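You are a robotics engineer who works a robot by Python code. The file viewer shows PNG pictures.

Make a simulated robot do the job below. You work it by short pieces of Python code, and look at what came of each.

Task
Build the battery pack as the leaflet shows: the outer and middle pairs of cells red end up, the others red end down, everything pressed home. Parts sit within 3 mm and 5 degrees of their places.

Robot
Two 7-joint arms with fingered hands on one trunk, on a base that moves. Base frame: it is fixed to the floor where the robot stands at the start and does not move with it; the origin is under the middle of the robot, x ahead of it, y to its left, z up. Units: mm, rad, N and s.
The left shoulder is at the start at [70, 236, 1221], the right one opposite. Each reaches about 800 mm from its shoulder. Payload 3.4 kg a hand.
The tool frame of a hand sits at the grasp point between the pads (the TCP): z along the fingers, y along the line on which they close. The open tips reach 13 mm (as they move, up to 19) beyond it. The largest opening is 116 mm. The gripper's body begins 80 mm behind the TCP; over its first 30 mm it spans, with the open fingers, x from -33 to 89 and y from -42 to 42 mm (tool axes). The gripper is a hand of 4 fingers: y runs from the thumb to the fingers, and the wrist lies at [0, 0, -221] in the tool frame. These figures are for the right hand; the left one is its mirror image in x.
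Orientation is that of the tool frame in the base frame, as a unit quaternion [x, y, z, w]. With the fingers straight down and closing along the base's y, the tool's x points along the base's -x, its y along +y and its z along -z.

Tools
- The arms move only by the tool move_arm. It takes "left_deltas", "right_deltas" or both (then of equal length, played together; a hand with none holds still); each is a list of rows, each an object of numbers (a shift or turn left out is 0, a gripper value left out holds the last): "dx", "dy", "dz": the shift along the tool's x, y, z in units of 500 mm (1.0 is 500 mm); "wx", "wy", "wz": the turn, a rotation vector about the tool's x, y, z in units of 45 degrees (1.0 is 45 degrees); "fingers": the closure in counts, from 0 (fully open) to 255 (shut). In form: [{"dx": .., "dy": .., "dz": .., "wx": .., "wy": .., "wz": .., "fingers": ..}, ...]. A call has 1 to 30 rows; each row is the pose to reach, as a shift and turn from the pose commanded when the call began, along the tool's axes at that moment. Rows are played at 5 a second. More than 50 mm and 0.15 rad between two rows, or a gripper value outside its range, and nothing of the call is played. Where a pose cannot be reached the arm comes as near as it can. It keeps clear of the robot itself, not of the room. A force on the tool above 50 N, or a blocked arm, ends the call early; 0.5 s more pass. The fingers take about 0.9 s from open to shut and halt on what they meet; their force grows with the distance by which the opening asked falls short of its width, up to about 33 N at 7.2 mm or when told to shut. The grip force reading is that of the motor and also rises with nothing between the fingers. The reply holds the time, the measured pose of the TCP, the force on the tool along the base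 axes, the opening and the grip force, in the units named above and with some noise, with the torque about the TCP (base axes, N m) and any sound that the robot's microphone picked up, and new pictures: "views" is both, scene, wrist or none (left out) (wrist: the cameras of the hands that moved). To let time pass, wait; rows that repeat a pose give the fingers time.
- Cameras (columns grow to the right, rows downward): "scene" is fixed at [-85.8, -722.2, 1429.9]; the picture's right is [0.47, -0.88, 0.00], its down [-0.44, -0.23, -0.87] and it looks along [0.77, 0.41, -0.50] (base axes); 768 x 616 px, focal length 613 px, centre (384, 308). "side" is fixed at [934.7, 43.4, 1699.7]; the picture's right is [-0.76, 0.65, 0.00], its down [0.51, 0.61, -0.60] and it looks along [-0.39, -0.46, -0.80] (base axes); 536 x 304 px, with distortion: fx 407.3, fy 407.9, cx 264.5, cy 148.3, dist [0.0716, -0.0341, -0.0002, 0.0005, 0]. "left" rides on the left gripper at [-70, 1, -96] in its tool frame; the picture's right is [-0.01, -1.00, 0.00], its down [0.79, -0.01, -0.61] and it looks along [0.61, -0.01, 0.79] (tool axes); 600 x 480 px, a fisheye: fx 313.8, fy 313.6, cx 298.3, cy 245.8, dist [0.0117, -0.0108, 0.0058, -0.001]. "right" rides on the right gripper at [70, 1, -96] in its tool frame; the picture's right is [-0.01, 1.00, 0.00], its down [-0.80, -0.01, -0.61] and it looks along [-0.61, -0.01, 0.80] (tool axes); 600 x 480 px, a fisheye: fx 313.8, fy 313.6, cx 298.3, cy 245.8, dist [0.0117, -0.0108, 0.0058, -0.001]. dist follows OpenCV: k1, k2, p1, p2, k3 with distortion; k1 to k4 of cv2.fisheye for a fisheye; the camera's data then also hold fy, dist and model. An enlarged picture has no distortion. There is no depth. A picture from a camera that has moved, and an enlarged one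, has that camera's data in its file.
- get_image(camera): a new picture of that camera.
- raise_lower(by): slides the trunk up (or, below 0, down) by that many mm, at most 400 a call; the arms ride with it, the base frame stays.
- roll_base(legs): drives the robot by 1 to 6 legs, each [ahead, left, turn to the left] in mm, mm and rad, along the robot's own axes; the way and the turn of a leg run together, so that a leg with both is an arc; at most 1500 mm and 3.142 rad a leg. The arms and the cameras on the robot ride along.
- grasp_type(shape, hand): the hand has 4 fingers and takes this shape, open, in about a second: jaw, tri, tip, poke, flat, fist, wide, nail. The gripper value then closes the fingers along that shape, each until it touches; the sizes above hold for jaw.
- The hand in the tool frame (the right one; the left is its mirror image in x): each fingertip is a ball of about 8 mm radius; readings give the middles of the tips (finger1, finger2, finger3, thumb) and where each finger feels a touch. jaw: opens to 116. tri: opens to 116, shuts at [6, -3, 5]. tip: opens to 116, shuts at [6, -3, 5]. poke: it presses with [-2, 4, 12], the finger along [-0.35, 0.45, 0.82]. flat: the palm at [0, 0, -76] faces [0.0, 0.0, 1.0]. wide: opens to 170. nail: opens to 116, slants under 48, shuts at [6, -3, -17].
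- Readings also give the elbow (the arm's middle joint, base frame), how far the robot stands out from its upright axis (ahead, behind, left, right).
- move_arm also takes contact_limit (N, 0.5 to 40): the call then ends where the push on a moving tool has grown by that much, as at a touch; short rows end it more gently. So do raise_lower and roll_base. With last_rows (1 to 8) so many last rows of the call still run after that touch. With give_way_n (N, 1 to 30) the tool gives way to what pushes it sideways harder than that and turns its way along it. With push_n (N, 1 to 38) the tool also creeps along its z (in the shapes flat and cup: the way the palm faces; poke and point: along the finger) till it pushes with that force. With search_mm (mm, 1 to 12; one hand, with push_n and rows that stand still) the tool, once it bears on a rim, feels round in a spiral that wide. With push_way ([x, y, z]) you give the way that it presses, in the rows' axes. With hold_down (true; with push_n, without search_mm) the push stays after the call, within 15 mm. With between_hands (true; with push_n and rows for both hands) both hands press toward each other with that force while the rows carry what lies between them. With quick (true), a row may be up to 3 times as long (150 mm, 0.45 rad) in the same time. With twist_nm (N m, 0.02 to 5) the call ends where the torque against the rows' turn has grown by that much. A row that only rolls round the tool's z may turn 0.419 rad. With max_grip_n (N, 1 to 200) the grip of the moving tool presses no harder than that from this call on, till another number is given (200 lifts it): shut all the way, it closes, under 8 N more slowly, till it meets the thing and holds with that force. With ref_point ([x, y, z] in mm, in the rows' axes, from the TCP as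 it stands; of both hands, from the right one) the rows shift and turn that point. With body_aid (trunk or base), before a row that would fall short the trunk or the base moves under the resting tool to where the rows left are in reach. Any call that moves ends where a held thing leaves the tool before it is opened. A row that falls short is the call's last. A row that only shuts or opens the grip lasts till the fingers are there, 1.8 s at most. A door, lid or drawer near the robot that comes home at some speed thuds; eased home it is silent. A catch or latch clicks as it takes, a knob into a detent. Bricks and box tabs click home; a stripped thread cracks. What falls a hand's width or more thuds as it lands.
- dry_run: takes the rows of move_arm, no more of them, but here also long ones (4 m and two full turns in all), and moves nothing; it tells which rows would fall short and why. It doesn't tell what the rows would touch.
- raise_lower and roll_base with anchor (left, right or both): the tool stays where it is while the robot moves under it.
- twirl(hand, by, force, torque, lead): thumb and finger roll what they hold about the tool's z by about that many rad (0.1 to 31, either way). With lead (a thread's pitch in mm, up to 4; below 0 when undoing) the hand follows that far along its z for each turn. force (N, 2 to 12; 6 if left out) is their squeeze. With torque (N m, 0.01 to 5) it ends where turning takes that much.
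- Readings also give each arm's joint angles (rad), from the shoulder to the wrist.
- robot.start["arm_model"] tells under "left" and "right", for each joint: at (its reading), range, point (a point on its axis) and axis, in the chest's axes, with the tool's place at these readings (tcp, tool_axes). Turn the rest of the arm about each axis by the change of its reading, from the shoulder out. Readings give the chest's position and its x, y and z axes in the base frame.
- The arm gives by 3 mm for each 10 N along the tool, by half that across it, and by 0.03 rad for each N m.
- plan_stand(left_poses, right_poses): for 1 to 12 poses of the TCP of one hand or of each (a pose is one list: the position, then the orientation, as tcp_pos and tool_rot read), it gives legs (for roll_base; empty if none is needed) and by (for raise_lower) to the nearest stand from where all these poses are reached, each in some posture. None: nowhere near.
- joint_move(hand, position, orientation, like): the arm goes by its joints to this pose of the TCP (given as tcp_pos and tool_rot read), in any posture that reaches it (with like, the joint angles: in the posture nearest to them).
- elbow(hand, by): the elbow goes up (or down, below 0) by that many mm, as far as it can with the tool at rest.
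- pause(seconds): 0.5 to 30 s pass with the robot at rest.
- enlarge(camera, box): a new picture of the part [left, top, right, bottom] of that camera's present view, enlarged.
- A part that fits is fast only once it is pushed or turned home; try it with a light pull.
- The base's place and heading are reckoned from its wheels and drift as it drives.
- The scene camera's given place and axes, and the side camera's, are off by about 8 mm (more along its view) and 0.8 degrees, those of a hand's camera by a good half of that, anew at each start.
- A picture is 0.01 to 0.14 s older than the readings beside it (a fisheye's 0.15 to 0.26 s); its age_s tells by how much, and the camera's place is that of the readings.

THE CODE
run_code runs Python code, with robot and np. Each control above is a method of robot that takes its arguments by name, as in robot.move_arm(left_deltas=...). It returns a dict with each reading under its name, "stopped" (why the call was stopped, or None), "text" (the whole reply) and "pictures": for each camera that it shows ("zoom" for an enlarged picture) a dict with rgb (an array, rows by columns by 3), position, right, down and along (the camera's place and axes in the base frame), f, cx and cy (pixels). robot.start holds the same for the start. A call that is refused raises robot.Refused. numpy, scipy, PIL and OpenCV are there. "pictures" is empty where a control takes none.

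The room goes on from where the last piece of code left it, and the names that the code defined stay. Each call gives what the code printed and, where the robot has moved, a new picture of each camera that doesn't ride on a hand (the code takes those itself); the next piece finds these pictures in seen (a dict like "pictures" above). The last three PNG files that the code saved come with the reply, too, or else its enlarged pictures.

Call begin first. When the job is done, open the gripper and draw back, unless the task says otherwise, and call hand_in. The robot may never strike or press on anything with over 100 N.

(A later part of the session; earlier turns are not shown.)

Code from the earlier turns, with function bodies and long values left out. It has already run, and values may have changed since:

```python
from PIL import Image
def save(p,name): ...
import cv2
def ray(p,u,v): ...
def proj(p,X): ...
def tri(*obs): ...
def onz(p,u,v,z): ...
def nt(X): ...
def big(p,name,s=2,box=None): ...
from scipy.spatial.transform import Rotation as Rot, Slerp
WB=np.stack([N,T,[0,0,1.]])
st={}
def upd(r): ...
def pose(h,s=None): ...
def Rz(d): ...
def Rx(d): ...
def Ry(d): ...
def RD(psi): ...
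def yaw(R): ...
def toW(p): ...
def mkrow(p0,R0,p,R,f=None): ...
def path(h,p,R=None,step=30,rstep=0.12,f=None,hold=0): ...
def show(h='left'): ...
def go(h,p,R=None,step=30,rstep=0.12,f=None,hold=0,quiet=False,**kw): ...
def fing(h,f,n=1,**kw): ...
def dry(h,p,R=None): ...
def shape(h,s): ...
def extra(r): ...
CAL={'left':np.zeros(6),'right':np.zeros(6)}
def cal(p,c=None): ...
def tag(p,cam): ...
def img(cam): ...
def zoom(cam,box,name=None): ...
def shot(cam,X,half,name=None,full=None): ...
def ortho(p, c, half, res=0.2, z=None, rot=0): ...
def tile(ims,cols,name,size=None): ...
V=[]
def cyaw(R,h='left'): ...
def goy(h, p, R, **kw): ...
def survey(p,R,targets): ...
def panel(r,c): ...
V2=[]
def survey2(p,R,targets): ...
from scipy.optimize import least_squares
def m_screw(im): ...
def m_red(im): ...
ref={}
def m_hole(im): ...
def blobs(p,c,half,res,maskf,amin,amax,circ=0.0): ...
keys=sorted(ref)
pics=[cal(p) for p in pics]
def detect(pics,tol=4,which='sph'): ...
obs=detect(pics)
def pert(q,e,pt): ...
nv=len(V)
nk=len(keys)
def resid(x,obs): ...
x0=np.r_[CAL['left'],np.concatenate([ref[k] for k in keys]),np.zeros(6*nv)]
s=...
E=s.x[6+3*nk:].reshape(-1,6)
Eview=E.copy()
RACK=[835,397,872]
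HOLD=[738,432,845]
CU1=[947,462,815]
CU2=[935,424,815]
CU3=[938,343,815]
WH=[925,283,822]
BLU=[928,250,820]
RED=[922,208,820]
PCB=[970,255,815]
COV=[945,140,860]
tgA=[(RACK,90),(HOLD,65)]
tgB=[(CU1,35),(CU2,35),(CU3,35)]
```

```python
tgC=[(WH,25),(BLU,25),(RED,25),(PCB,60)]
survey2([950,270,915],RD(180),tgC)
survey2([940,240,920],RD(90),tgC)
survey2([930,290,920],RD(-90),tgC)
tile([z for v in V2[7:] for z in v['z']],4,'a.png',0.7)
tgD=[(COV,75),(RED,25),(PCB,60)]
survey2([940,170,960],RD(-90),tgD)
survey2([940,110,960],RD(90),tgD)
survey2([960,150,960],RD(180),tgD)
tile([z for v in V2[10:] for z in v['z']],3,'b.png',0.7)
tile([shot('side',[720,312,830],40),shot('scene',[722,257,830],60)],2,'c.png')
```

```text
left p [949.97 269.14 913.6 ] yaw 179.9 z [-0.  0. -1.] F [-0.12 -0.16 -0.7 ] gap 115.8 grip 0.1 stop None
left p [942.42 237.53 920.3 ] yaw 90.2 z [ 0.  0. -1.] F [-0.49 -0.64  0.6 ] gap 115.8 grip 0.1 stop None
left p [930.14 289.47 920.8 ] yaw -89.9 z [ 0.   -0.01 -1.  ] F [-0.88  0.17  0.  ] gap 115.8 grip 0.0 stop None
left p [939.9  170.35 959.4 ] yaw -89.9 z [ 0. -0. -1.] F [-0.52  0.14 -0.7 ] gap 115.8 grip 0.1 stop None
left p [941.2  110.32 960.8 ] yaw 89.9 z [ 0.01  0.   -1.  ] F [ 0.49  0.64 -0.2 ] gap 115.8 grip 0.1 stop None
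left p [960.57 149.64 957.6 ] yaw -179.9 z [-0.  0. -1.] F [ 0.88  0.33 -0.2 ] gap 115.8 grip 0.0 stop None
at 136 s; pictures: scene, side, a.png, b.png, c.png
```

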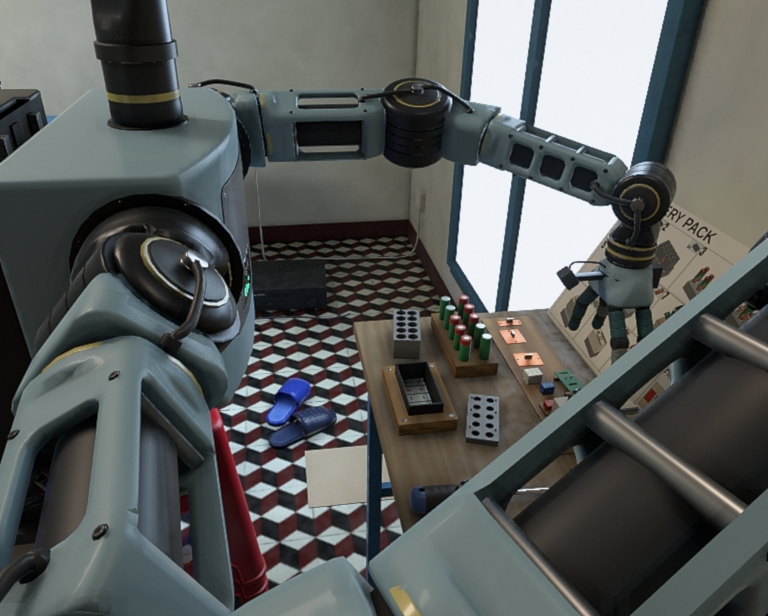

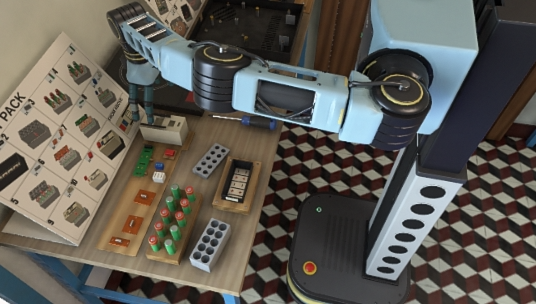

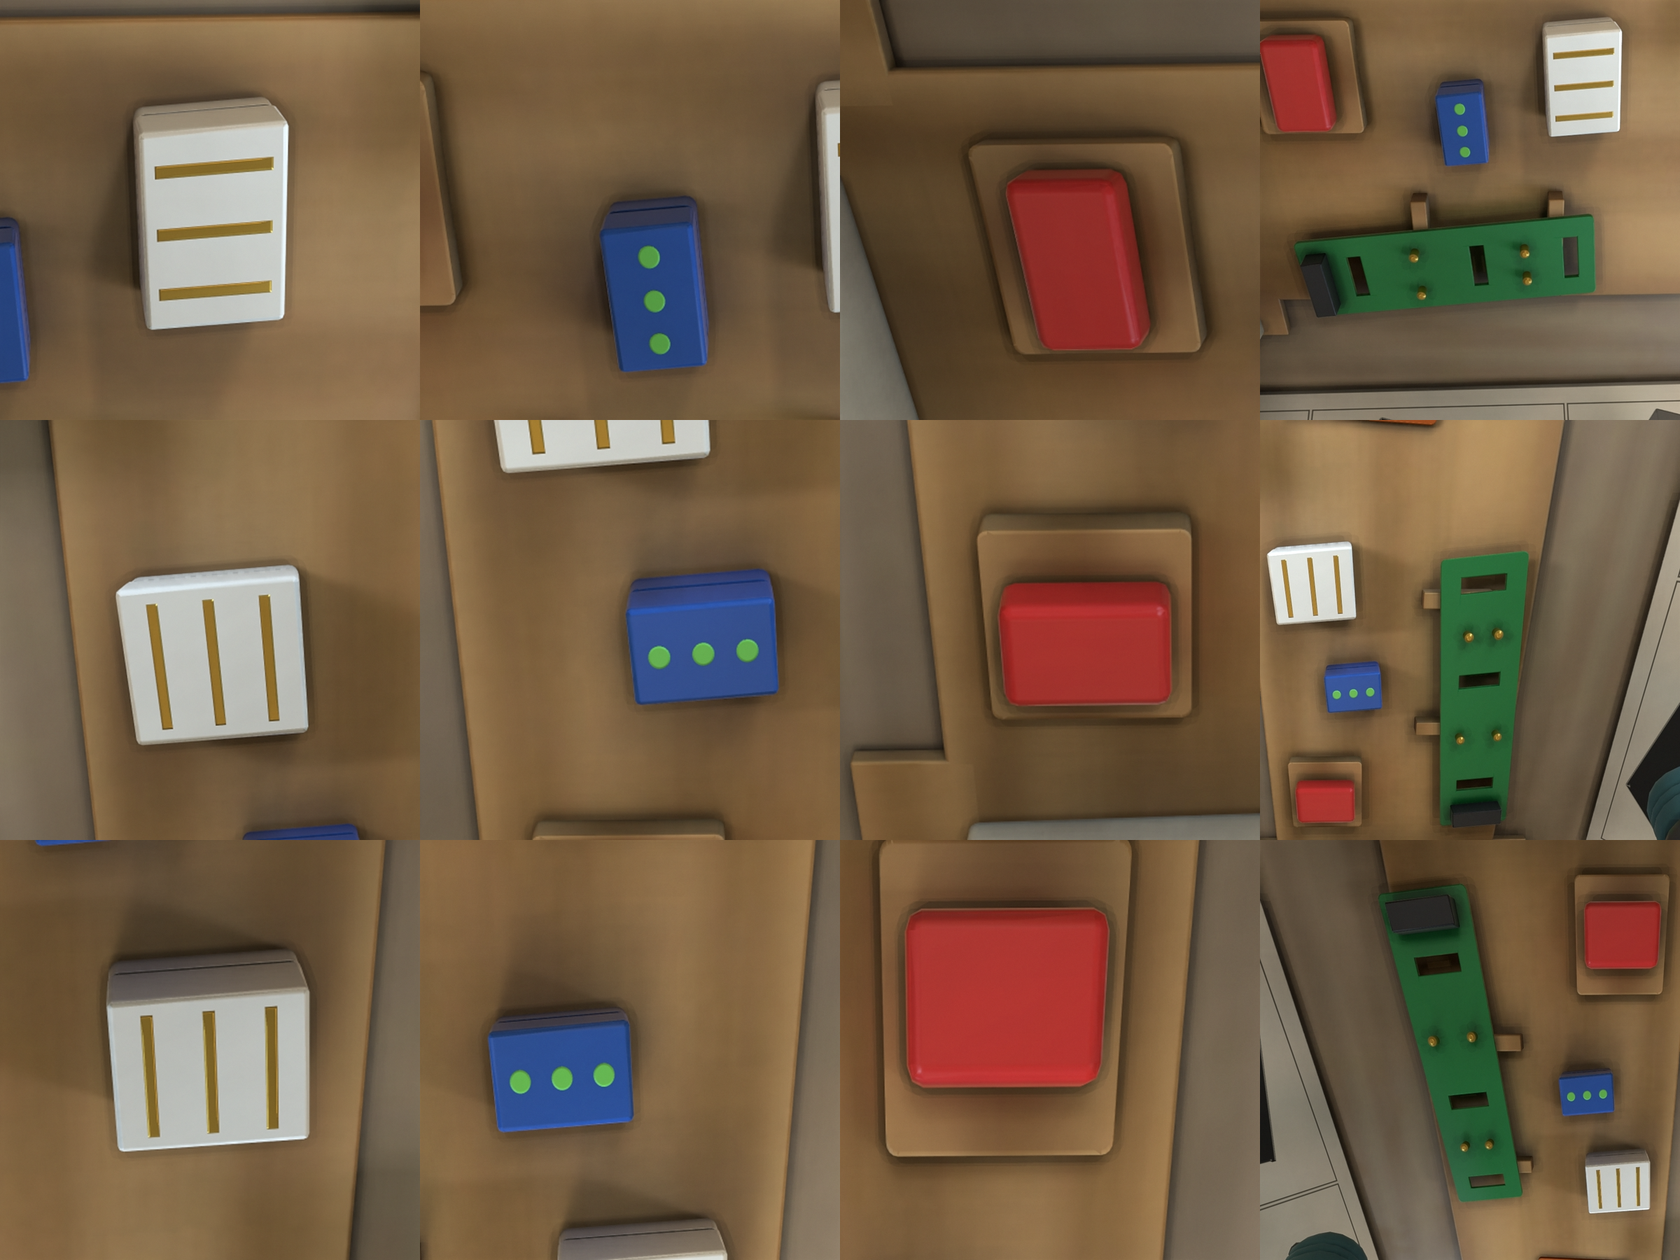

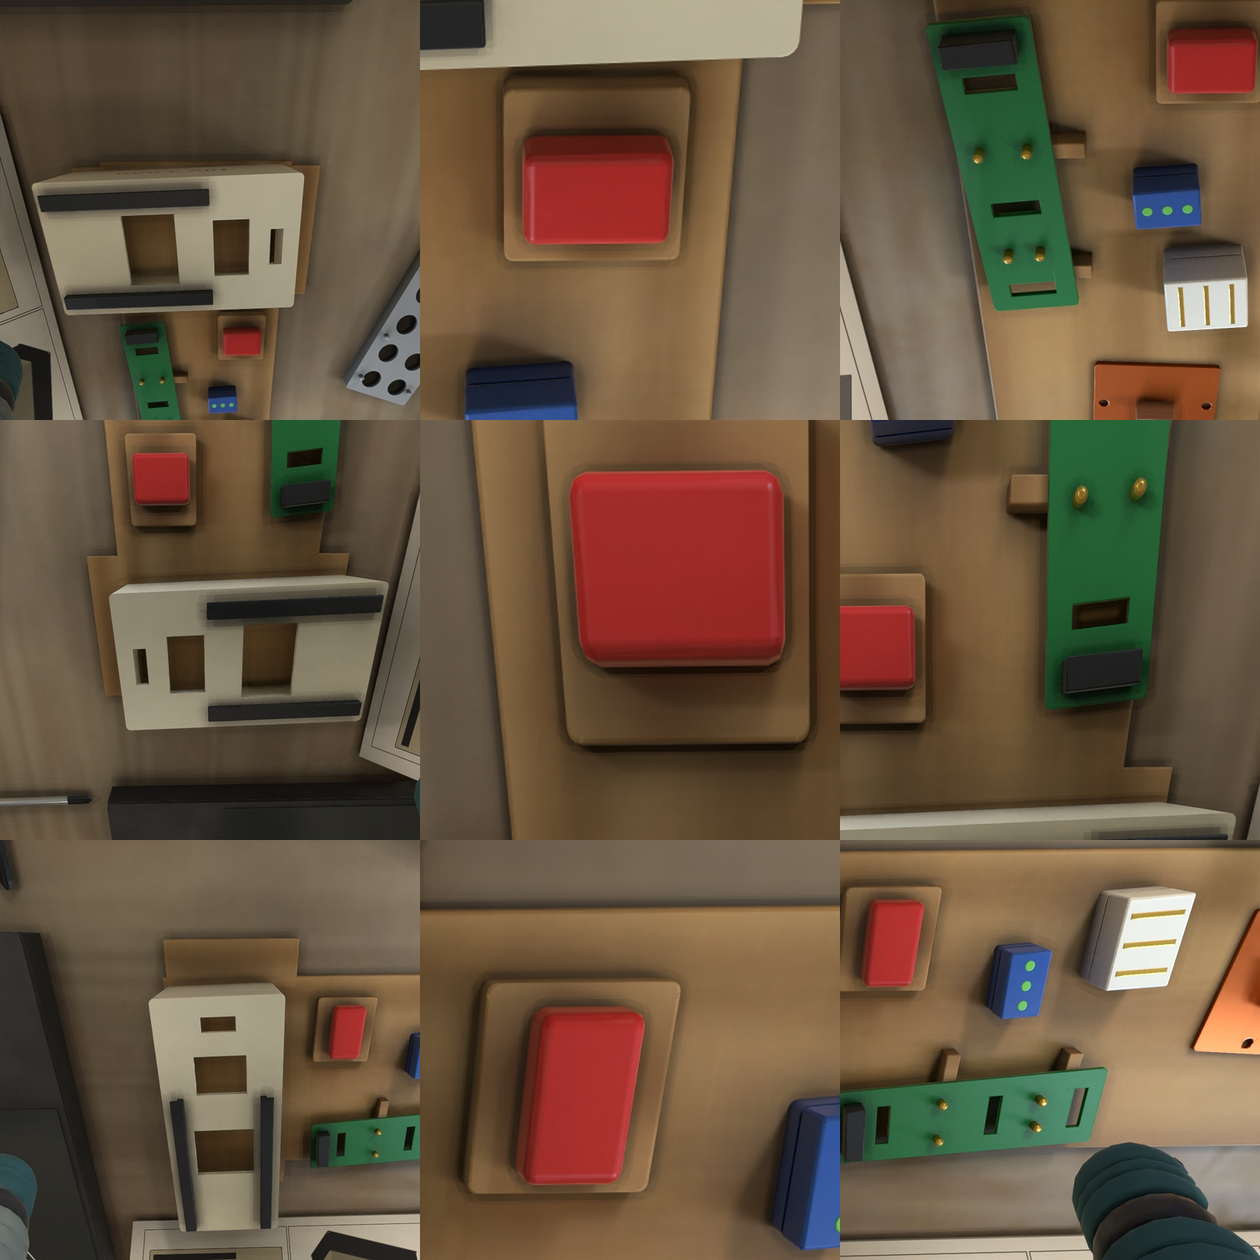

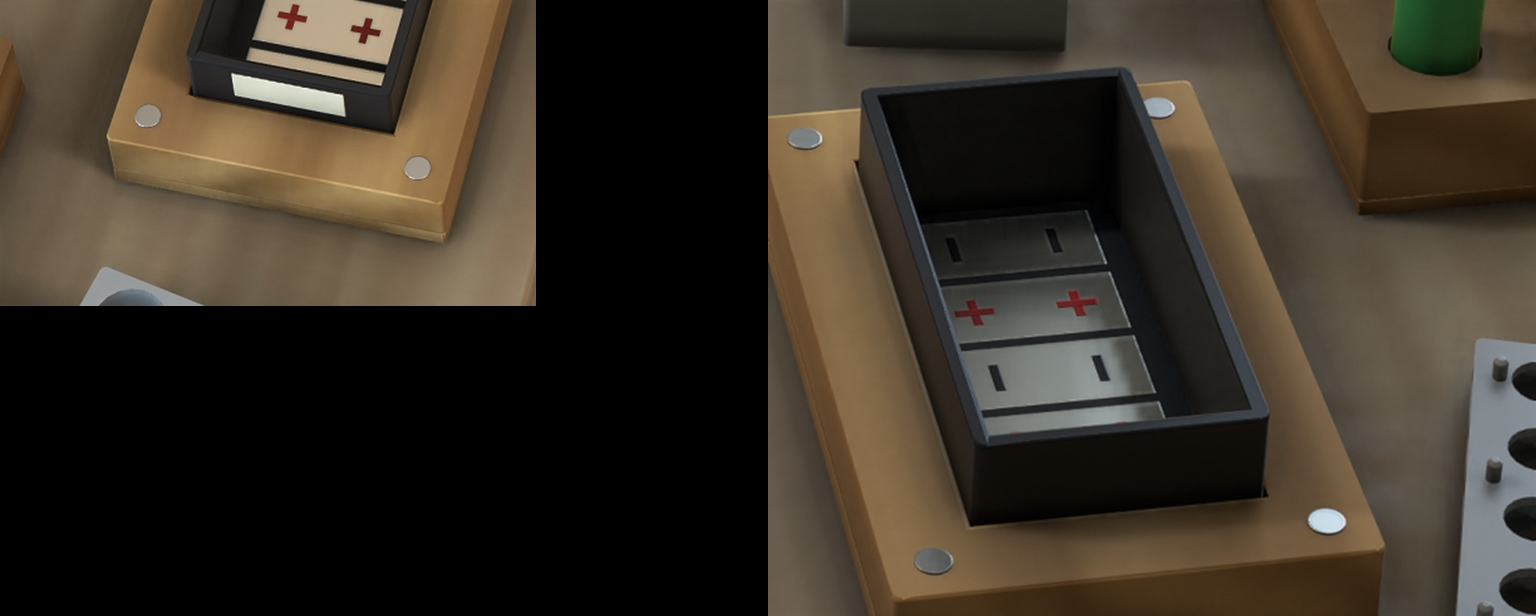

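```python
def tt(*L,sc=0.7,ts=420):
    X,e=tri(*[(p,(u%ts)/sc,(v%ts)/sc) for p,u,v in L]); return X,e
H=[v['z'][1] for v in V2[:4]]
hc={}
for n,L in [('near-T',[(48,528),(616,786),(1190,725),(1553,527)]),('near+T',[(339,599),(595,462),(912,682),(1437,790)]),('far+T',[(283,741),(742,498),(913,555),(1339,775)]),('far-T',[(31,689),(720,803),(1222,610),(1421,497)])]:
    X,e=tt(*[(H[i],*L[i]) for i in range(4)]); hc[n]=X; print('holder',n,X,e)
print(np.linalg.norm(hc['near-T']-hc['near+T']),np.linalg.norm(hc['near-T']-hc['far-T']))
C=[v['z'][0] for v in V2[:4]]
for n,L in [('c near0',[(77,184),(535,353),(1141,230),(1537,84)]),('c near4',[(354,179),(550,117),(902,232),(1498,348)]),('c far0',[(92,243),(581,349),(1163,143),(1457,89)]),('c far4',[(343,240),(626,116),(885,150),(1547,349)])]:
    print(n,*tt(*[(C[i],*L[i]) for i in range(4)]))
B=[v['z'] for v in V2[4:7]]
for n,j,L in [('cu1 hole near',0,[(320,231),(83,519),(212,951)]),('cu1 hole far',0,[(118,232),(311,517),(177,1139)]),('cu1 tab',0,[(215,256),(204,506),(208,1068)]),
  ('cu2 hole -T',1,[(619,93),(628,774),(487,1063)]),('cu2 hole +T',1,[(626,298),(631,577),(682,1059)]),('cu2 tab',1,[(622,215),(632,688),(589,1078)]),
  ('cu3 hole near',2,[(1160,118),(947,600),(1079,960)]),('cu3 hole far',2,[(927,101),(1156,609),(1100,1153)]),('cu3 tab',2,[(1040,98),(1055,629),(1080,1078)])]:
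    print(n,*tt(*[(B[i][j],*L[i]) for i in range(3)]))
B=[v['z'] for v in V2[7:10]]
for n,j,L in [('white c',0,[(214,231),(215,662),(211,1071)]),('white n',0,[(214,168),(160,667),(272,1067)]),('white f',0,[(215,291),(269,657),(150,1076)]),
  ('blue c',1,[(654,301),(703,653),(562,1078)]),('blue n',1,[(649,257),(659,657),(604,1075)]),('blue f',1,[(659,344),(747,650),(520,1082)]),
  ('red c',2,[(1070,268),(1086,655),(1007,993)]),
  ('pcb slot1',3,[(1570,257),(1483,582),(1487,1181)]),('pcb slot2',3,[(1479,265),(1479,680),(1469,1101)]),('pcb slot3',3,[(1358,276),(1474,783),(1438,965)]),
  ('pcb pin b n',3,[(1525,254),(1469,637),(1490,1146)]),('pcb pin b f',3,[(1527,282),(1499,634),(1465,1148)]),('pcb pin w n',3,[(1414,259),(1461,740),(1472,1037)]),('pcb pin w f',3,[(1422,296),(1497,737),(1433,1042)]),
  ('pcb black',3,[(1317,289),(1477,817),(1420,914)]),('pcb c1',3,[(1594,215),(1441,559),(1522,1196)]),('pcb c2',3,[(1594,293),(1529,551),(1461,1201)])]:
    print(n,*tt(*[(B[i][j],*L[i]) for i in range(3)]))
B=[v['z'] for v in V2[10:13]]
for n,j,L in [('cover slot',0,[(276,246),(141,666),(218,1024)]),('cover near-T',0,[(304,172),(126,730),(149,996)]),('cover near+T',0,[(294,307),(110,594),(285,994)]),('cover far-T',0,[(32,183),(361,721),(181,1230)]),
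  ('rail',0,[(208,198),(208,713),(177,1100)])]:
    print(n,*tt(*[(B[i][j],*L[i]) for i in range(3)]))
```

```text
holder near-T [705.36 385.43 841.16] [0.3, 0.3, 1.0, 0.9]
holder near+T [722.57 485.85 840.44] [0.4, 0.4, 0.2, 0.9]
holder far+T [767.9  477.58 841.93] [0.3, 0.1, 0.7, 0.9]
holder far-T [750.61 377.76 840.64] [0.2, 0.4, 0.5, 0.6]
101.88878716236314 45.90493979530207
c near0 [816.53 333.   866.97] [0.8, 0.7, 1.1, 0.9]
c near4 [821.99 464.73 872.48] [9.5, 10.7, 6.1, 25.5]
c far0 [852.79 334.09 864.63] [1.2, 1.6, 1.2, 0.9]
c far4 [833.69 460.44 890.55] [2.1, 8.2, 14.6, 21.3]
cu1 hole near [928.17 464.65 809.17] [1.5, 0.3, 1.2]
cu1 hole far [964.92 465.37 809.01] [1.3, 0.2, 1.1]
cu1 tab [946.62 465.36 817.98] [1.5, 0.3, 1.2]
cu2 hole -T [936.76 401.01 808.78] [1.4, 0.2, 1.2]
cu2 hole +T [935.94 437.75 808.79] [1.4, 0.2, 1.2]
cu2 tab [936.34 419.35 818.22] [1.4, 0.2, 1.2]
cu3 hole near [920.69 347.07 808.37] [1.3, 0.3, 1.1]
cu3 hole far [957.44 345.66 808.69] [1.3, 0.2, 1.1]
cu3 tab [939.21 346.14 817.2 ] [1.3, 0.4, 1.1]
white c [924.48 282.98 827.31] [1.1, 0.7, 0.4]
white n [916.83 282.36 827.52] [1.1, 0.8, 0.4]
white f [932.09 283.67 827.45] [1.0, 0.7, 0.4]
blue c [936.95 251.02 824.49] [1.0, 0.7, 0.3]
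blue n [931.23 250.57 824.7 ] [1.1, 0.8, 0.3]
blue f [942.65 251.52 824.75] [1.0, 0.7, 0.3]
red c [926.36 207.2  822.73] [0.7, 0.5, 0.3]
pcb slot1 [977.65 283.56 818.78] [0.8, 0.5, 0.3]
pcb slot2 [980.58 254.32 819.11] [1.1, 0.8, 0.4]
pcb slot3 [984.68 215.34 818.81] [0.9, 0.6, 0.4]
pcb pin b n [974.04 268.86 823.98] [1.0, 0.8, 0.3]
pcb pin b f [983.7  269.73 823.94] [0.9, 0.6, 0.4]
pcb pin w n [976.06 234.4  823.36] [1.1, 0.7, 0.5]
pcb pin w f [989.01 235.9  823.95] [1.1, 0.7, 0.5]
pcb black [986.27 203.61 824.8 ] [0.7, 0.6, 0.2]
pcb c1 [963.79 289.77 818.47] [1.2, 0.8, 0.5]
pcb c2 [989.88 291.94 819.73] [0.9, 0.5, 0.5]
cover slot [917.2  140.97 861.84] [0.4, 0.4, 0.5]
cover near-T [908.34 113.98 861.92] [0.8, 0.8, 0.9]
cover near+T [906.73 166.88 863.57] [0.5, 0.8, 0.6]
cover far-T [1016.74  118.65  862.56] [0.5, 1.5, 1.1]
rail [946.33 122.64 865.5 ] [0.7, 0.5, 0.8]
at 136 s; pictures: none, as the robot has not moved
```

```python
def localize(pics,which='sp',prior=(0.004,1.0),verbose=False):
    obs=detect(pics,which=which)
    def f(e):
        out=[];cache={}
        for p,k,uv,a in obs:
            if id(p) not in cache: cache[id(p)]=pert(p,e,p['pt'])
            q=cache[id(p)];P=ref[k]
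            out.append((proj(q,P)[0]-uv)*np.linalg.norm(P-q['position'])/q['f']/0.05)
        return np.concatenate(out+[e/np.r_[[prior[0]]*3,[prior[1]]*3]])
    s=least_squares(f,np.zeros(6),loss='soft_l1',f_scale=2,x_scale=[0.005]*3+[1]*3)
    if verbose: print('n',len(obs),'rms',0.05*np.sqrt(np.mean(s.fun[:-6]**2)))
    return s.x
JIG=[721.6,257.5,822];CAP=[810.6,199.6,811.6]
goy('left',[900,200,980],RD(150),quiet=True)
goy('left',[740,225,900],RD(90))
def delta(h,d,n=1,w=None,f=None,hold=0,**kw):
    p0,R0=pose(h); d=np.array(d,float); w=np.zeros(3) if w is None else np.array(w,float)
    rows=[mkrow(p0,R0,p0+d*i/n,Rot.from_rotvec(w*i/n).as_matrix()@R0,f) for i in range(1,n+1)]
    rows+=[dict(rows[-1]) for _ in range(hold)]
    r=upd(robot.move_arm(**{h+'_deltas':rows},**kw)); extra(r); return r
cum=np.zeros(3); p00=pose('left')[0]
for d in [[0,0,0],[0.5,0,0],[0.5,0,0],[0.5,0,0],[-0.5,0,0],[-0.5,0,0],[0,0.5,0],[0,0.5,0],[0,-1,0],[0,0,-5],[0,0,-5],[0,0,-10],[0,0,20],[0,0,0],[0,0,0],[5,5,0],[-5,-5,0]]:
    delta('left',d); cum+=d; p1=pose('left')[0]; upd(robot.pause(seconds=0.6))
    f=img('left'); z=[shot('left',JIG,80,full=f),shot('left',CAP,60,full=f)]
    e=localize(z,'sph'); p,R=pose('left')
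    print(cum,'read-cmd',p1-p00-cum,p-p00-cum,'vis-cmd',p+e[3:]-p00-cum,'vis-read',e[3:],'rot',np.degrees(Rot.from_matrix(R@RD(90).T).as_rotvec()),np.degrees(e[:3]))
```

```text
left p [740.51 226.5  900.8 ] yaw 90.2 z [ 0.  0. -1.] F [-0.2  0.4 -0.7] gap 115.8 grip 0.1 stop None
[0. 0. 0.] read-cmd [-0.06 -0.08  0.  ] [ 0.02 -0.14  0.1 ] vis-cmd [ 0.57 -0.15  1.76] vis-read [ 0.55 -0.01  1.66] rot [0.15 0.07 0.16] [ 0.08 -0.02 -0.07]
[0.5 0.  0. ] read-cmd [-0.48 -0.14  0.1 ] [-0.48 -0.14  0.1 ] vis-cmd [ 0.15 -0.09  1.79] vis-read [0.63 0.05 1.69] rot [0.15 0.07 0.16] [ 0.05  0.03 -0.06]
[1. 0. 0.] read-cmd [-0.81 -0.9  -0.2 ] [-0.67 -0.88 -0.3 ] vis-cmd [-1.14 -0.99 -0.33] vis-read [-0.47 -0.1  -0.03] rot [0.15 0.07 0.16] [ 0.02  0.09 -0.04]
[1.5 0.  0. ] read-cmd [-1.17 -0.88 -0.3 ] [-1.17 -0.88 -0.3 ] vis-cmd [-1.6  -0.98 -0.29] vis-read [-0.43 -0.1   0.01] rot [0.15 0.07 0.16] [-0.03  0.14 -0.03]
[1. 0. 0.] read-cmd [-0.67 -0.88 -0.3 ] [-0.67 -0.88 -0.3 ] vis-cmd [-1.08 -0.91 -0.28] vis-read [-0.41 -0.02  0.02] rot [0.15 0.07 0.16] [-0.02  0.11 -0.03]
[0.5 0.  0. ] read-cmd [-0.17 -0.88 -0.3 ] [-0.17 -0.88 -0.3 ] vis-cmd [-0.53 -0.93 -0.32] vis-read [-0.36 -0.05 -0.02] rot [0.15 0.07 0.16] [-0.01  0.15 -0.03]
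[0.5 0.5 0. ] read-cmd [-1.53  0.29  0.6 ] [-1.37  0.67  0.3 ] vis-cmd [-1.47  0.34  1.09] vis-read [-0.1  -0.32  0.79] rot [0.15 0.07 0.16] [-0.02  0.06 -0.03]
[0.5 1.  0. ] read-cmd [-1.37  0.17  0.3 ] [-1.37  0.17  0.3 ] vis-cmd [-1.31 -0.1   1.02] vis-read [ 0.06 -0.27  0.72] rot [0.15 0.07 0.16] [-0.02  0.15 -0.01]
[0.5 0.  0. ] read-cmd [-1.37  1.17  0.3 ] [-1.37  1.17  0.3 ] vis-cmd [-1.39  0.9   1.04] vis-read [-0.02 -0.27  0.74] rot [0.15 0.07 0.16] [-0.02  0.09  0.  ]
[ 0.5  0.  -5. ] read-cmd [-1.14 -0.01 -0.6 ] [-0.9  0.3 -0.3] vis-cmd [-0.91  1.25  0.33] vis-read [-0.01  0.94  0.63] rot [0.15 0.07 0.16] [ 0.05  0.02 -0.13]
[  0.5   0.  -10. ] read-cmd [-0.37 -0.98 -0.8 ] [-0.41 -0.7  -1.  ] vis-cmd [0.24 0.84 0.54] vis-read [0.64 1.55 1.54] rot [0.15 0.07 0.16] [-0.06  0.09 -0.06]
[  0.5   0.  -20. ] read-cmd [-0.88  0.16 -0.4 ] [-0.9  0.3 -0.5] vis-cmd [-0.09  0.27  1.52] vis-read [ 0.8  -0.04  2.02] rot [0.15 0.07 0.16] [ 0.06  0.05 -0.04]
[0.5 0.  0. ] read-cmd [-3.22  0.07 -1.1 ] [-3.22  0.07 -1.1 ] vis-cmd [-2.43 -0.11  0.01] vis-read [ 0.79 -0.17  1.11] rot [0.   0.   0.16] [ 0.07  0.1  -0.03]
[0.5 0.  0. ] read-cmd [-3.22  0.07 -1.2 ] [-3.22  0.07 -1.2 ] vis-cmd [-2.5  -0.1  -0.14] vis-read [ 0.71 -0.17  1.06] rot [0.   0.   0.16] [ 0.08  0.1  -0.03]
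[0.5 0.  0. ] read-cmd [-3.22  0.07 -1.2 ] [-3.22  0.07 -1.2 ] vis-cmd [-2.65 -0.14 -0.13] vis-read [ 0.57 -0.21  1.07] rot [0.   0.   0.16] [ 0.11  0.01 -0.04]
[5.5 5.  0. ] read-cmd [-2.52 -0.61 -0.6 ] [-2.32 -0.51 -0.5 ] vis-cmd [-2.25 -0.52  0.91] vis-read [ 0.07 -0.01  1.41] rot [0.   0.   0.16] [0.04 0.   0.02]
[0.5 0.  0. ] read-cmd [-0.5  0.  -0.5] [-0.48 -0.14 -0.5 ] vis-cmd [ 1.1  -0.49  1.47] vis-read [ 1.58 -0.35  1.97] rot [0.   0.   0.16] [ 0.05 -0.03  0.02]
at 158 s; pictures: scene, side, 325_zoom.png, 329_zoom.png, 330_zoom.png
```

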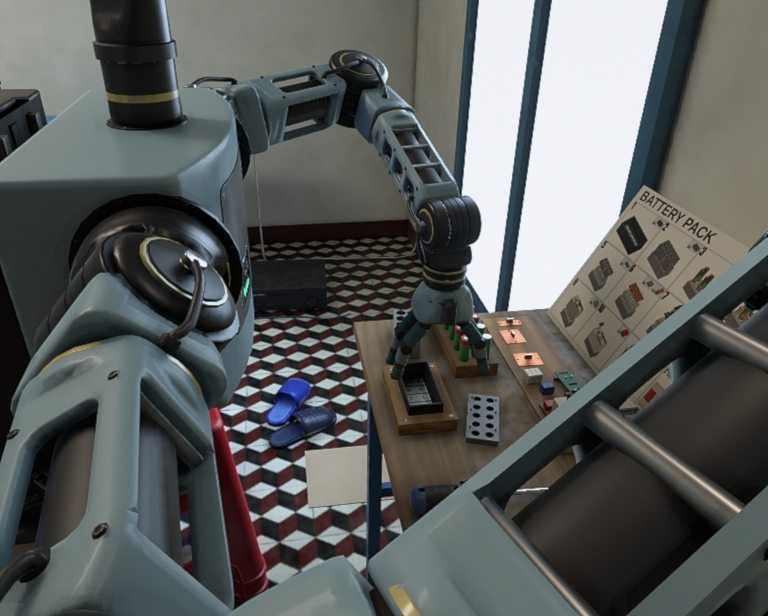

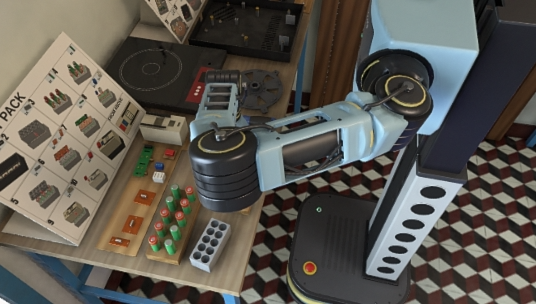

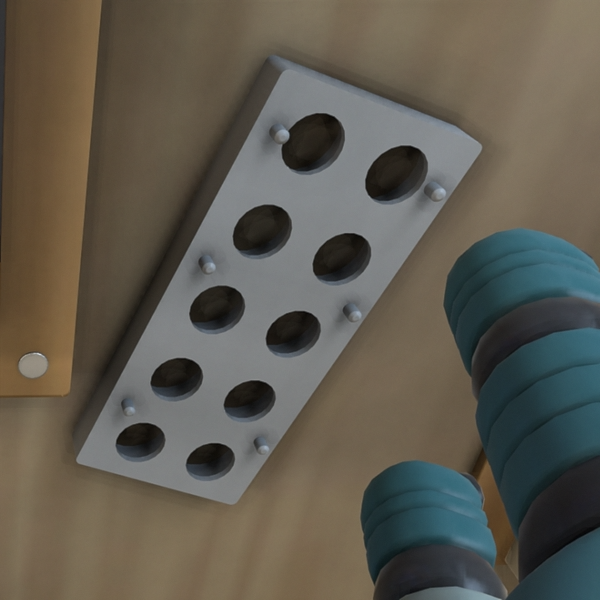

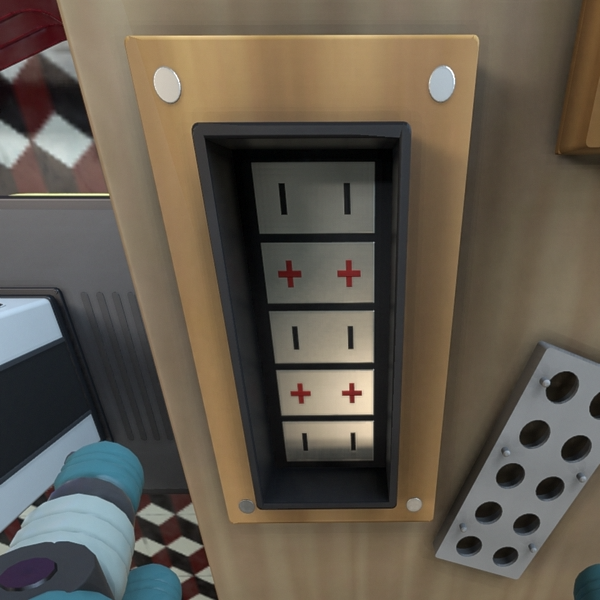

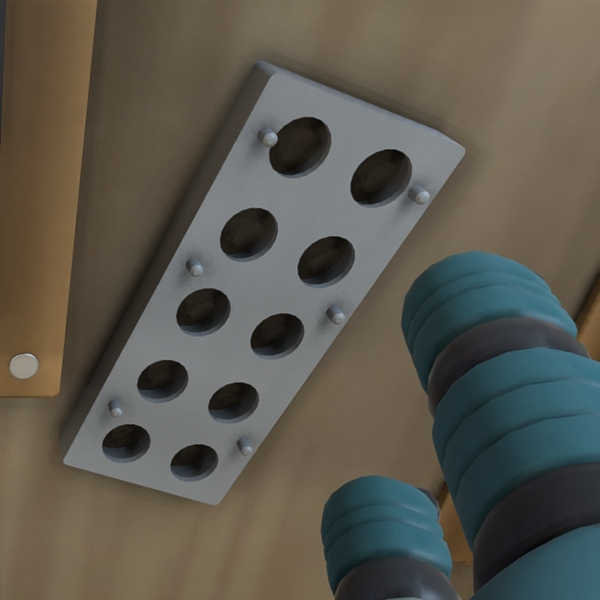

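```python
def vis():
    f=img('left'); z=[shot('left',JIG,80,full=f),shot('left',CAP,60,full=f)]
    e=localize(z,'sph'); p,R=pose('left'); return p+e[3:],Rot.from_rotvec(e[:3]).as_matrix()@R
def log(tagg):
    upd(robot.pause(seconds=0.5)); pv,Rv=vis(); p,R=pose('left')
    print(tagg,cum,'read-cmd',p-p00-cum,'vis-cmd',pv-p00-cum,'rot',np.degrees(Rot.from_matrix(Rv@RD(90).T).as_rotvec()),st['robot x, y, heading'],st['chest position'],st['clock'])
for i in range(4):
    delta('left',[0,0,-3],n=3); cum+=[0,0,-3]; log('3rows')
for i in range(4):
    delta('left',[0,0,-3],n=3,contact_limit=5); cum+=[0,0,-3]; log('contact')
for i in range(4):
    delta('left',[0,0,3],n=10,hold=3); cum+=[0,0,3]; log('10rows')
for i in range(3):
    delta('left',[0,0,-0.8]); cum+=[0,0,-0.8]; log('tiny')
for i in range(3):
    delta('left',[0,0,0],n=2,push_n=1); log('push')
save(img('left'),'a.png')
```

```text
3rows [ 0.5  0.  -3. ] read-cmd [-0.99 -0.64  0.4 ] vis-cmd [-1.98 -0.19  0.99] rot [ 0.16 -0.    0.08] [284.1, -238.4, -0.904] [286.2, -241.1, 1221.1] 159.8
3rows [ 0.5  0.  -6. ] read-cmd [-0.64 -0.02 -0.1 ] vis-cmd [-1.18  0.45  2.35] rot [ 0.06 -0.05  0.07] [284.1, -238.4, -0.904] [286.2, -241.1, 1221.1] 161.2
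3rows [ 0.5  0.  -9. ] read-cmd [-0.86  0.02  0.4 ] vis-cmd [-0.7  -0.18  1.31] rot [0.01 0.06 0.14] [284.1, -238.4, -0.904] [286.2, -241.1, 1221.1] 162.6
3rows [  0.5   0.  -12. ] read-cmd [-1.85 -0.61 -0.1 ] vis-cmd [-1.17 -0.73  1.04] rot [0.02 0.03 0.1 ] [284.1, -238.4, -0.904] [286.2, -241.1, 1221.1] 164.1
contact [  0.5   0.  -15. ] read-cmd [-1.2  -0.09  0.  ] vis-cmd [-1.72 -0.16  0.34] rot [-0.01  0.08  0.04] [284.1, -238.4, -0.904] [286.2, -241.2, 1221.1] 165.6
contact [  0.5   0.  -18. ] read-cmd [-1.7   0.41 -0.1 ] vis-cmd [-1.91  1.4   1.64] rot [0.12 0.06 0.11] [284.1, -238.4, -0.904] [286.2, -241.2, 1221.1] 167.2
contact [  0.5   0.  -21. ] read-cmd [-0.19 -0.74  0.3 ] vis-cmd [1.13 0.16 1.61] rot [ 0.22 -0.14  0.09] [284.1, -238.4, -0.904] [286.2, -241.2, 1221.1] 168.6
contact [  0.5   0.  -24. ] read-cmd [-0.74  0.18  0.4 ] vis-cmd [-1.09 -0.39  1.75] rot [0.   0.04 0.1 ] [284.1, -238.4, -0.904] [286.2, -241.2, 1221.1] 170.4
10rows [  0.5   0.  -21. ] read-cmd [-0.52 -2.   -0.7 ] vis-cmd [ 0.96 -2.02  0.28] rot [0.02 0.02 0.12] [284.1, -238.4, -0.904] [286.2, -241.2, 1221.1] 173.5
10rows [  0.5   0.  -18. ] read-cmd [-2.05  1.43 -0.2 ] vis-cmd [-2.58  1.78  0.91] rot [ 0.12 -0.01  0.09] [284.1, -238.4, -0.904] [285.5, -240.7, 1221.3] 176.7
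10rows [  0.5   0.  -15. ] read-cmd [-1.12  0.35  0.8 ] vis-cmd [-0.77  0.83  1.68] rot [0.05 0.   0.04] [284.1, -238.4, -0.904] [285.5, -240.8, 1221.3] 180.0
10rows [  0.5   0.  -12. ] read-cmd [-0.36  0.02 -0.7 ] vis-cmd [ 0.71 -0.3   2.14] rot [-0.02  0.13  0.02] [284.1, -238.4, -0.904] [285.5, -240.7, 1221.3] 183.1
tiny [  0.5   0.  -12.8] read-cmd [-1.89  0.81  1.  ] vis-cmd [-1.08  1.22  2.91] rot [0.09 0.13 0.11] [284.1, -238.4, -0.904] [285.5, -240.8, 1221.3] 184.5
tiny [  0.5   0.  -13.6] read-cmd [-1.73  1.19  1.5 ] vis-cmd [-0.9   1.52  3.34] rot [0.14 0.11 0.11] [284.1, -238.4, -0.904] [285.5, -240.8, 1221.3] 185.5
tiny [  0.5   0.  -14.4] read-cmd [-2.17 -0.86 -0.4 ] vis-cmd [-1.47 -0.96  1.82] rot [0.08 0.03 0.11] [284.1, -238.4, -0.904] [285.5, -240.7, 1221.3] 186.5
push [  0.5   0.  -14.4] read-cmd [-1.93 -0.55 -0.7 ] vis-cmd [-1.32 -0.56  1.45] rot [ 0.07 -0.01  0.12] [284.1, -238.4, -0.904] [285.5, -240.8, 1221.3] 187.5
push [  0.5   0.  -14.4] read-cmd [-1.48  0.37 -1.1 ] vis-cmd [-0.98  0.55  0.4 ] rot [0.06 0.07 0.15] [284.1, -238.4, -0.904] [285.5, -240.8, 1221.3] 188.6
push [  0.5   0.  -14.4] read-cmd [-1.46 -1.91 -2.5 ] vis-cmd [-2.39 -1.14 -1.38] rot [0.03 0.06 0.1 ] [284.1, -238.4, -0.904] [285.5, -240.7, 1221.3] 189.8
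at 190 s; pictures: scene, side, a.png
```

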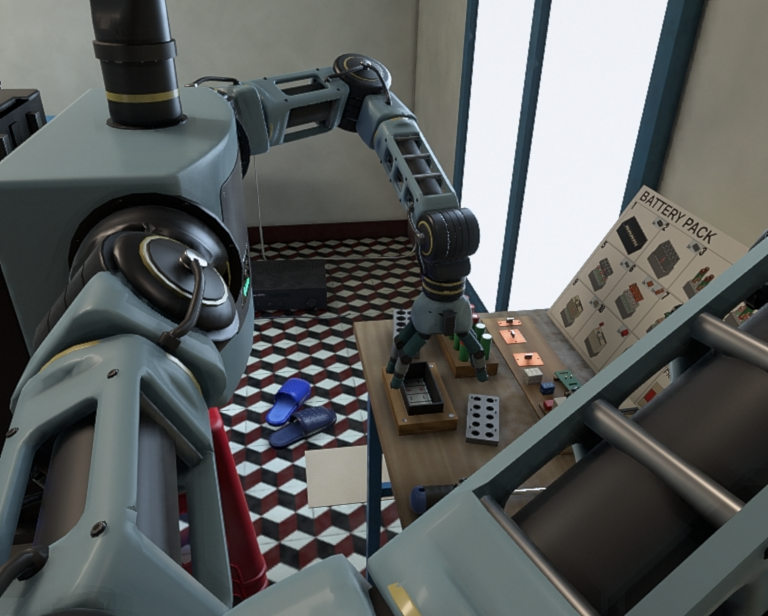

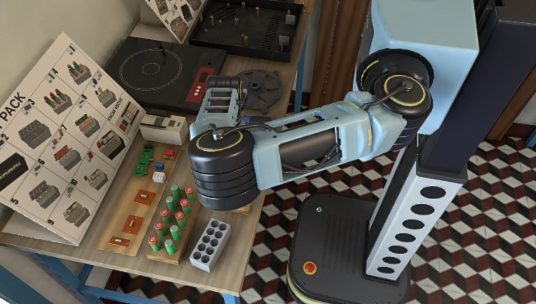

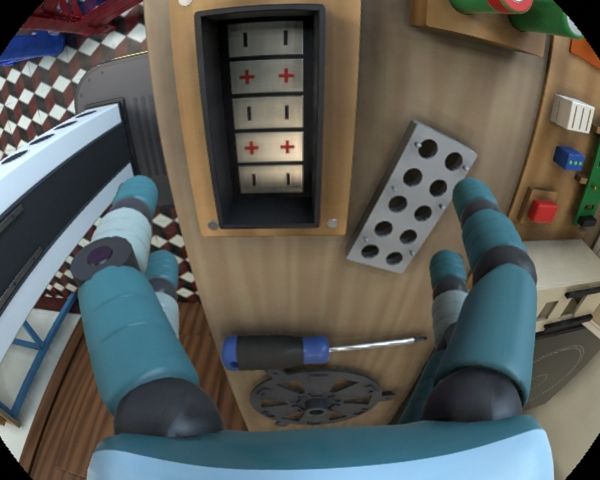

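```python
CMD={'left':[p00+cum+[-1.2,-0.1,-0.3],RD(90.1),0.2],'right':list(pose('right'))+[1.0]}
def rowsto(h,way,f=None):
    p0,R0,_=CMD[h]; return [mkrow(p0,R0,p,R,f) for p,R in way]
def interp(p0,R0,p,R,step,rstep):
    w=Rot.from_matrix(R0.T@R).as_rotvec()
    n=int(max(1,np.ceil(np.linalg.norm(p-p0)/step-1e-6),np.ceil(np.linalg.norm(w)/rstep)))
    return [(p0+(p-p0)*i/n,R0@Rot.from_rotvec(w*i/n).as_matrix()) for i in range(1,n+1)]
def Fw(h='left'): return WB@np.array(st[h+'_ft_force'])
def play(h,way,f=None,**kw):
    r=upd(robot.move_arm(**{h+'_deltas':rowsto(h,way,f)},**kw)); extra(r)
    pm,Rm=pose(h); p,R=way[-1]; var=CMD[h][2]; F=Fw(h); Fn=np.linalg.norm(F)
    if r['stopped'] or 'push_n' in kw or 'give_way_n' in kw or 'out of reach' in r['text']:
        Ft=Rm.T@F; give=Rm@(Ft*[0.15,0.15,0.3]) if Fn>2 else 0
        pe=pm-give
        if 'search_mm' in kw or 'give_way_n' in kw or 'out of reach' in r['text']: CMD[h]=[pe,R if np.linalg.norm(Rot.from_matrix(R.T@Rm).as_rotvec())<0.03 and 'give_way_n' not in kw else Rm,0.8]
        else:
            # stopped somewhere along the way: keep the line, take the depth from the reading
            d=p-CMD[h][0]
            if np.linalg.norm(d)<1e-6 or 'push_n' in kw:
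                d=R@np.array(kw.get('push_way',[0,0,1.]),float); base=p
            else: base=CMD[h][0]
            d=d/np.linalg.norm(d); pn=base+d*((pe-base)@d)
            same=np.linalg.norm(Rot.from_matrix(R.T@CMD[h][1]).as_rotvec())<1e-3
            CMD[h]=[pn if np.linalg.norm(pn-pe)<3 else pe,R if same else Rm,0.8]
    else:
        dist=np.linalg.norm(p-CMD[h][0]); var+=(0.001*dist)**2+0.002
        if dist>1.5 and Fn<2.5:
            K=var/(var+0.65); p=p+K*(pm-p); var*=1-K
            R=Rot.from_rotvec(0.3*Rot.from_matrix(Rm@R.T).as_rotvec()).as_matrix()@R
        CMD[h]=[np.array(p),R,var]
    return r
def go(h,p,R=None,step=30,rstep=0.12,f=None,hold=0,quiet=False,**kw):
    p=np.array(p,float)
    if R is None: R=GOAL.get(h,CMD[h][1])
    GOAL[h]=R
    while True:
        way=interp(CMD[h][0],CMD[h][1],p,R,step,rstep); way+=[way[-1]]*hold
        r=play(h,way[:30],f,**kw)
        if len(way)<=30 or r['stopped'] or 'out of reach' in r['text']: break
    if not quiet: show(h)
    return r
GOAL={}
def rect(L,Wd,z=0,cx=0,cy=0,ds=1.5,m=2.0):
    # L along x(object), Wd along y ; returns points, tangents
    P=[];Tn=[]
    for s in(-1,1):
        for a in np.linspace(-L/2+m,L/2-m,max(2,int(round((L-2*m)/ds)))) if False else np.linspace(-1,1,rect.n[0])*(L/2-m): P.append([cx+a,cy+s*Wd/2,z]);Tn.append([1,0,0])
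        for a in np.linspace(-1,1,rect.n[1])*(Wd/2-m): P.append([cx+s*L/2,cy+a,z]);Tn.append([0,1,0])
    return np.array(P,float),np.array(Tn,float)
rect.n=(24,14)
def circ(r,cx=0,cy=0,z=0,n=24):
    a=np.arange(n)*2*np.pi/n
    return np.c_[cx+r*np.cos(a),cy+r*np.sin(a),np.full(n,z)],np.c_[-np.sin(a),np.cos(a),np.zeros(n)]
def seg(a,b,n=12):
    a=np.array(a,float);b=np.array(b,float)
    return a+(b-a)*np.linspace(0,1,n)[:,None],np.tile((b-a)/np.linalg.norm(b-a),(n,1))
def cat(*M): return np.vstack([m[0] for m in M]),np.vstack([m[1] for m in M])
def Rp(x): return Rot.from_rotvec(np.radians([x[4],x[5],0])).as_matrix()@Rz(x[3])
def place(M,x):  # x = n,t,z,yaw,tilt about n,tilt about t
    R=Rp(x); return M[0]@R.T+np.array(x[:3]),M[1]@R.T
def grad_search(p,P,Tn,wmm,gmin=4):
    uv=proj(p,P); tv=proj(p,P+0.2*Tn)-uv; tv/=np.linalg.norm(tv,axis=1)[:,None]+1e-9; nv=np.c_[-tv[:,1],tv[:,0]]
    sc=p['f']/np.maximum(((P-p['position'])@p['along']),1)
    w=max(2.5,wmm*np.median(sc)); ss=np.arange(-w-1,w+1.01,0.5)
    if 'blur' not in p: p['blur']=cv2.GaussianBlur(np.sqrt(p['rgb'].astype(np.float32)*255),(0,0),1.0)
    prof=0
    for o in(-1.5,0,1.5):
        X=(uv[:,0,None]+nv[:,0,None]*ss+o*tv[:,0,None]).astype(np.float32);Y=(uv[:,1,None]+nv[:,1,None]*ss+o*tv[:,1,None]).astype(np.float32)
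        prof=prof+cv2.remap(p['blur'],X,Y,cv2.INTER_LINEAR,borderMode=cv2.BORDER_REPLICATE)/3
    g=np.linalg.norm(prof[:,2:]-prof[:,:-2],axis=2); s2=ss[1:-1]
    pk=np.zeros_like(g); pk[:,1:-1]=(g[:,1:-1]>=g[:,:-2])&(g[:,1:-1]>=g[:,2:])
    k=np.argmax(g*pk*np.exp(-0.5*(s2/w)**2),1); k=np.clip(k,1,len(s2)-2); i=np.arange(len(P))
    a,b,c=g[i,k-1],g[i,k],g[i,k+1]; off=np.clip(0.5*(a-c)/(a-2*b+c-1e-9),-1,1)*0.5
    H,Wd=p['rgb'].shape[:2]
    ok=(b>gmin)&(pk[i,k]>0)&(uv[:,0]>3)&(uv[:,0]<Wd-3)&(uv[:,1]>3)&(uv[:,1]<H-3)
    return uv+nv*(s2[k]+off)[:,None],nv,sc,ok
def efit(pics,model,x0,sig,ws=(2.0,1.0,0.5,0.4),viewerr=None,vis=None,gmin=4,xp=None):
    # model(x)->(P,Tn); sig = prior sigmas (0 = fixed)
    x0=np.array(x0,float); sig=np.array(sig,float); fr=sig>0; nf=fr.sum(); nv_=len(pics) if viewerr else 0
    xp=x0 if xp is None else np.array(xp,float)
    y=np.r_[x0[fr],np.zeros(3*nv_)]
    def X(y): x=x0.copy(); x[fr]=y[:nf]; return x
    for w in ws:
        P,Tn=model(X(y)); D=[]
        for j,p in enumerate(pics):
            o=y[nf+3*j:nf+3*j+3] if nv_ else 0
            e,nv,sc,ok=grad_search(p,P-o,Tn,w,gmin)
            if vis is not None: ok&=vis(p,P)
            D.append((e,nv,sc,ok))
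        def f(y):
            P,Tn=model(X(y)); out=[]
            for j,(p,(e,nv,sc,ok)) in enumerate(zip(pics,D)):
                o=y[nf+3*j:nf+3*j+3] if nv_ else 0
                r=(((proj(p,P-o)-e)*nv).sum(1)/sc)[ok]/(w*0.25)
                out.append(np.sign(r)*np.sqrt(np.log1p(r*r))*0.5)
            return np.concatenate(out+[(y[:nf]-xp[fr])/sig[fr]]+([y[nf:]/viewerr] if nv_ else []))
        s=least_squares(f,y); y=s.x
    n=sum(d[3].sum() for d in D); efit.q=(int(n),round(float(np.mean(np.abs(s.fun[:n])<0.5)),2)); efit.off=y[nf:].reshape(-1,3)
    efit.sd=np.sqrt(np.diag(np.linalg.inv(s.jac.T@s.jac)))[:nf]
    return X(y)
def draw(p,M,col=(255,0,255),off=0,im=None):
    im=p['rgb'].copy() if im is None else im
    for u,v in proj(p,M[0]-off):
        if abs(u)<5000 and abs(v)<5000: cv2.circle(im,(int(round(u*8)),int(round(v*8))),8,col,-1,cv2.LINE_AA,3)
    return im
def grid10(r,z=0,n=20): return cat(*[circ(r,20*i,10*j,z,n) for i in range(-2,3) for j in(-1,1)])
def mHold(x): return place(cat(rect(x[6],x[7]),grid10(x[8])),x)
xh=efit(H,mHold,[736.6,431.6,841,80.4,0,0,102,46,9.2],[3,3,3,3,0,0,2,2,1],viewerr=0.6); print('holder',xh,efit.q,efit.off)
Jp=[pert(cal(v['z'][0]),Eview[i],v['z'][0]['pt']) for i,v in enumerate(V)]
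print(tri((Jp[0],83,211),(Jp[1],923-600,222)) , tri((Jp[0],468,207),(Jp[1],745-600,224)))
ims=[draw(p,mHold(xh),off=o) for p,o in zip(H,efit.off)]
tile(ims,2,'a.png')
goy('left',[740,225,900],RD(90)); fing('left',200); upd(robot.pause(seconds=0.5))
z=zoom('left',[200,130,400,330]); im=z['rgb'].copy(); pt,Rt=pose('left')
for tp in st['left_fingertips']:
    X=pt+Rt@np.array(tp); u,v=proj(z,X)[0]; cv2.circle(im,(int(u),int(v)),int(8*z['f']/((X-z['position'])@z['along'])),(255,255,0),1,cv2.LINE_AA)
Image.fromarray(im).resize((1200,1200)).save('b.png'); print(st['left_fingertips'])
```

```text
holder [736.49 431.7  840.58  80.09   0.     0.   102.47  46.88   9.02] (1101, 0.99) [[-0.01  0.3   0.11]
 [ 0.51  0.06  0.28]
 [-0.27  0.48 -0.63]
 [-0.22 -0.85  0.25]]
(array([ 851.08,  143.91, 1268.03]), [38.9, 38.9]) (array([749.09, 203.54, 840.94]), [0.1, 0.1])
left p [740.72 225.96 898.1 ] yaw 90.2 z [ 0.  0. -1.] F [ 0.38 -0.16 -0.2 ] gap 115.8 grip 0.0 stop None
[[-18.7, 20.0, 4.9], [19.2, 19.9, 4.6], [19.1, -20.1, 5.3], [-19.0, -21.2, 4.4]]
at 193 s; pictures: scene, side, a.png, b.png
```

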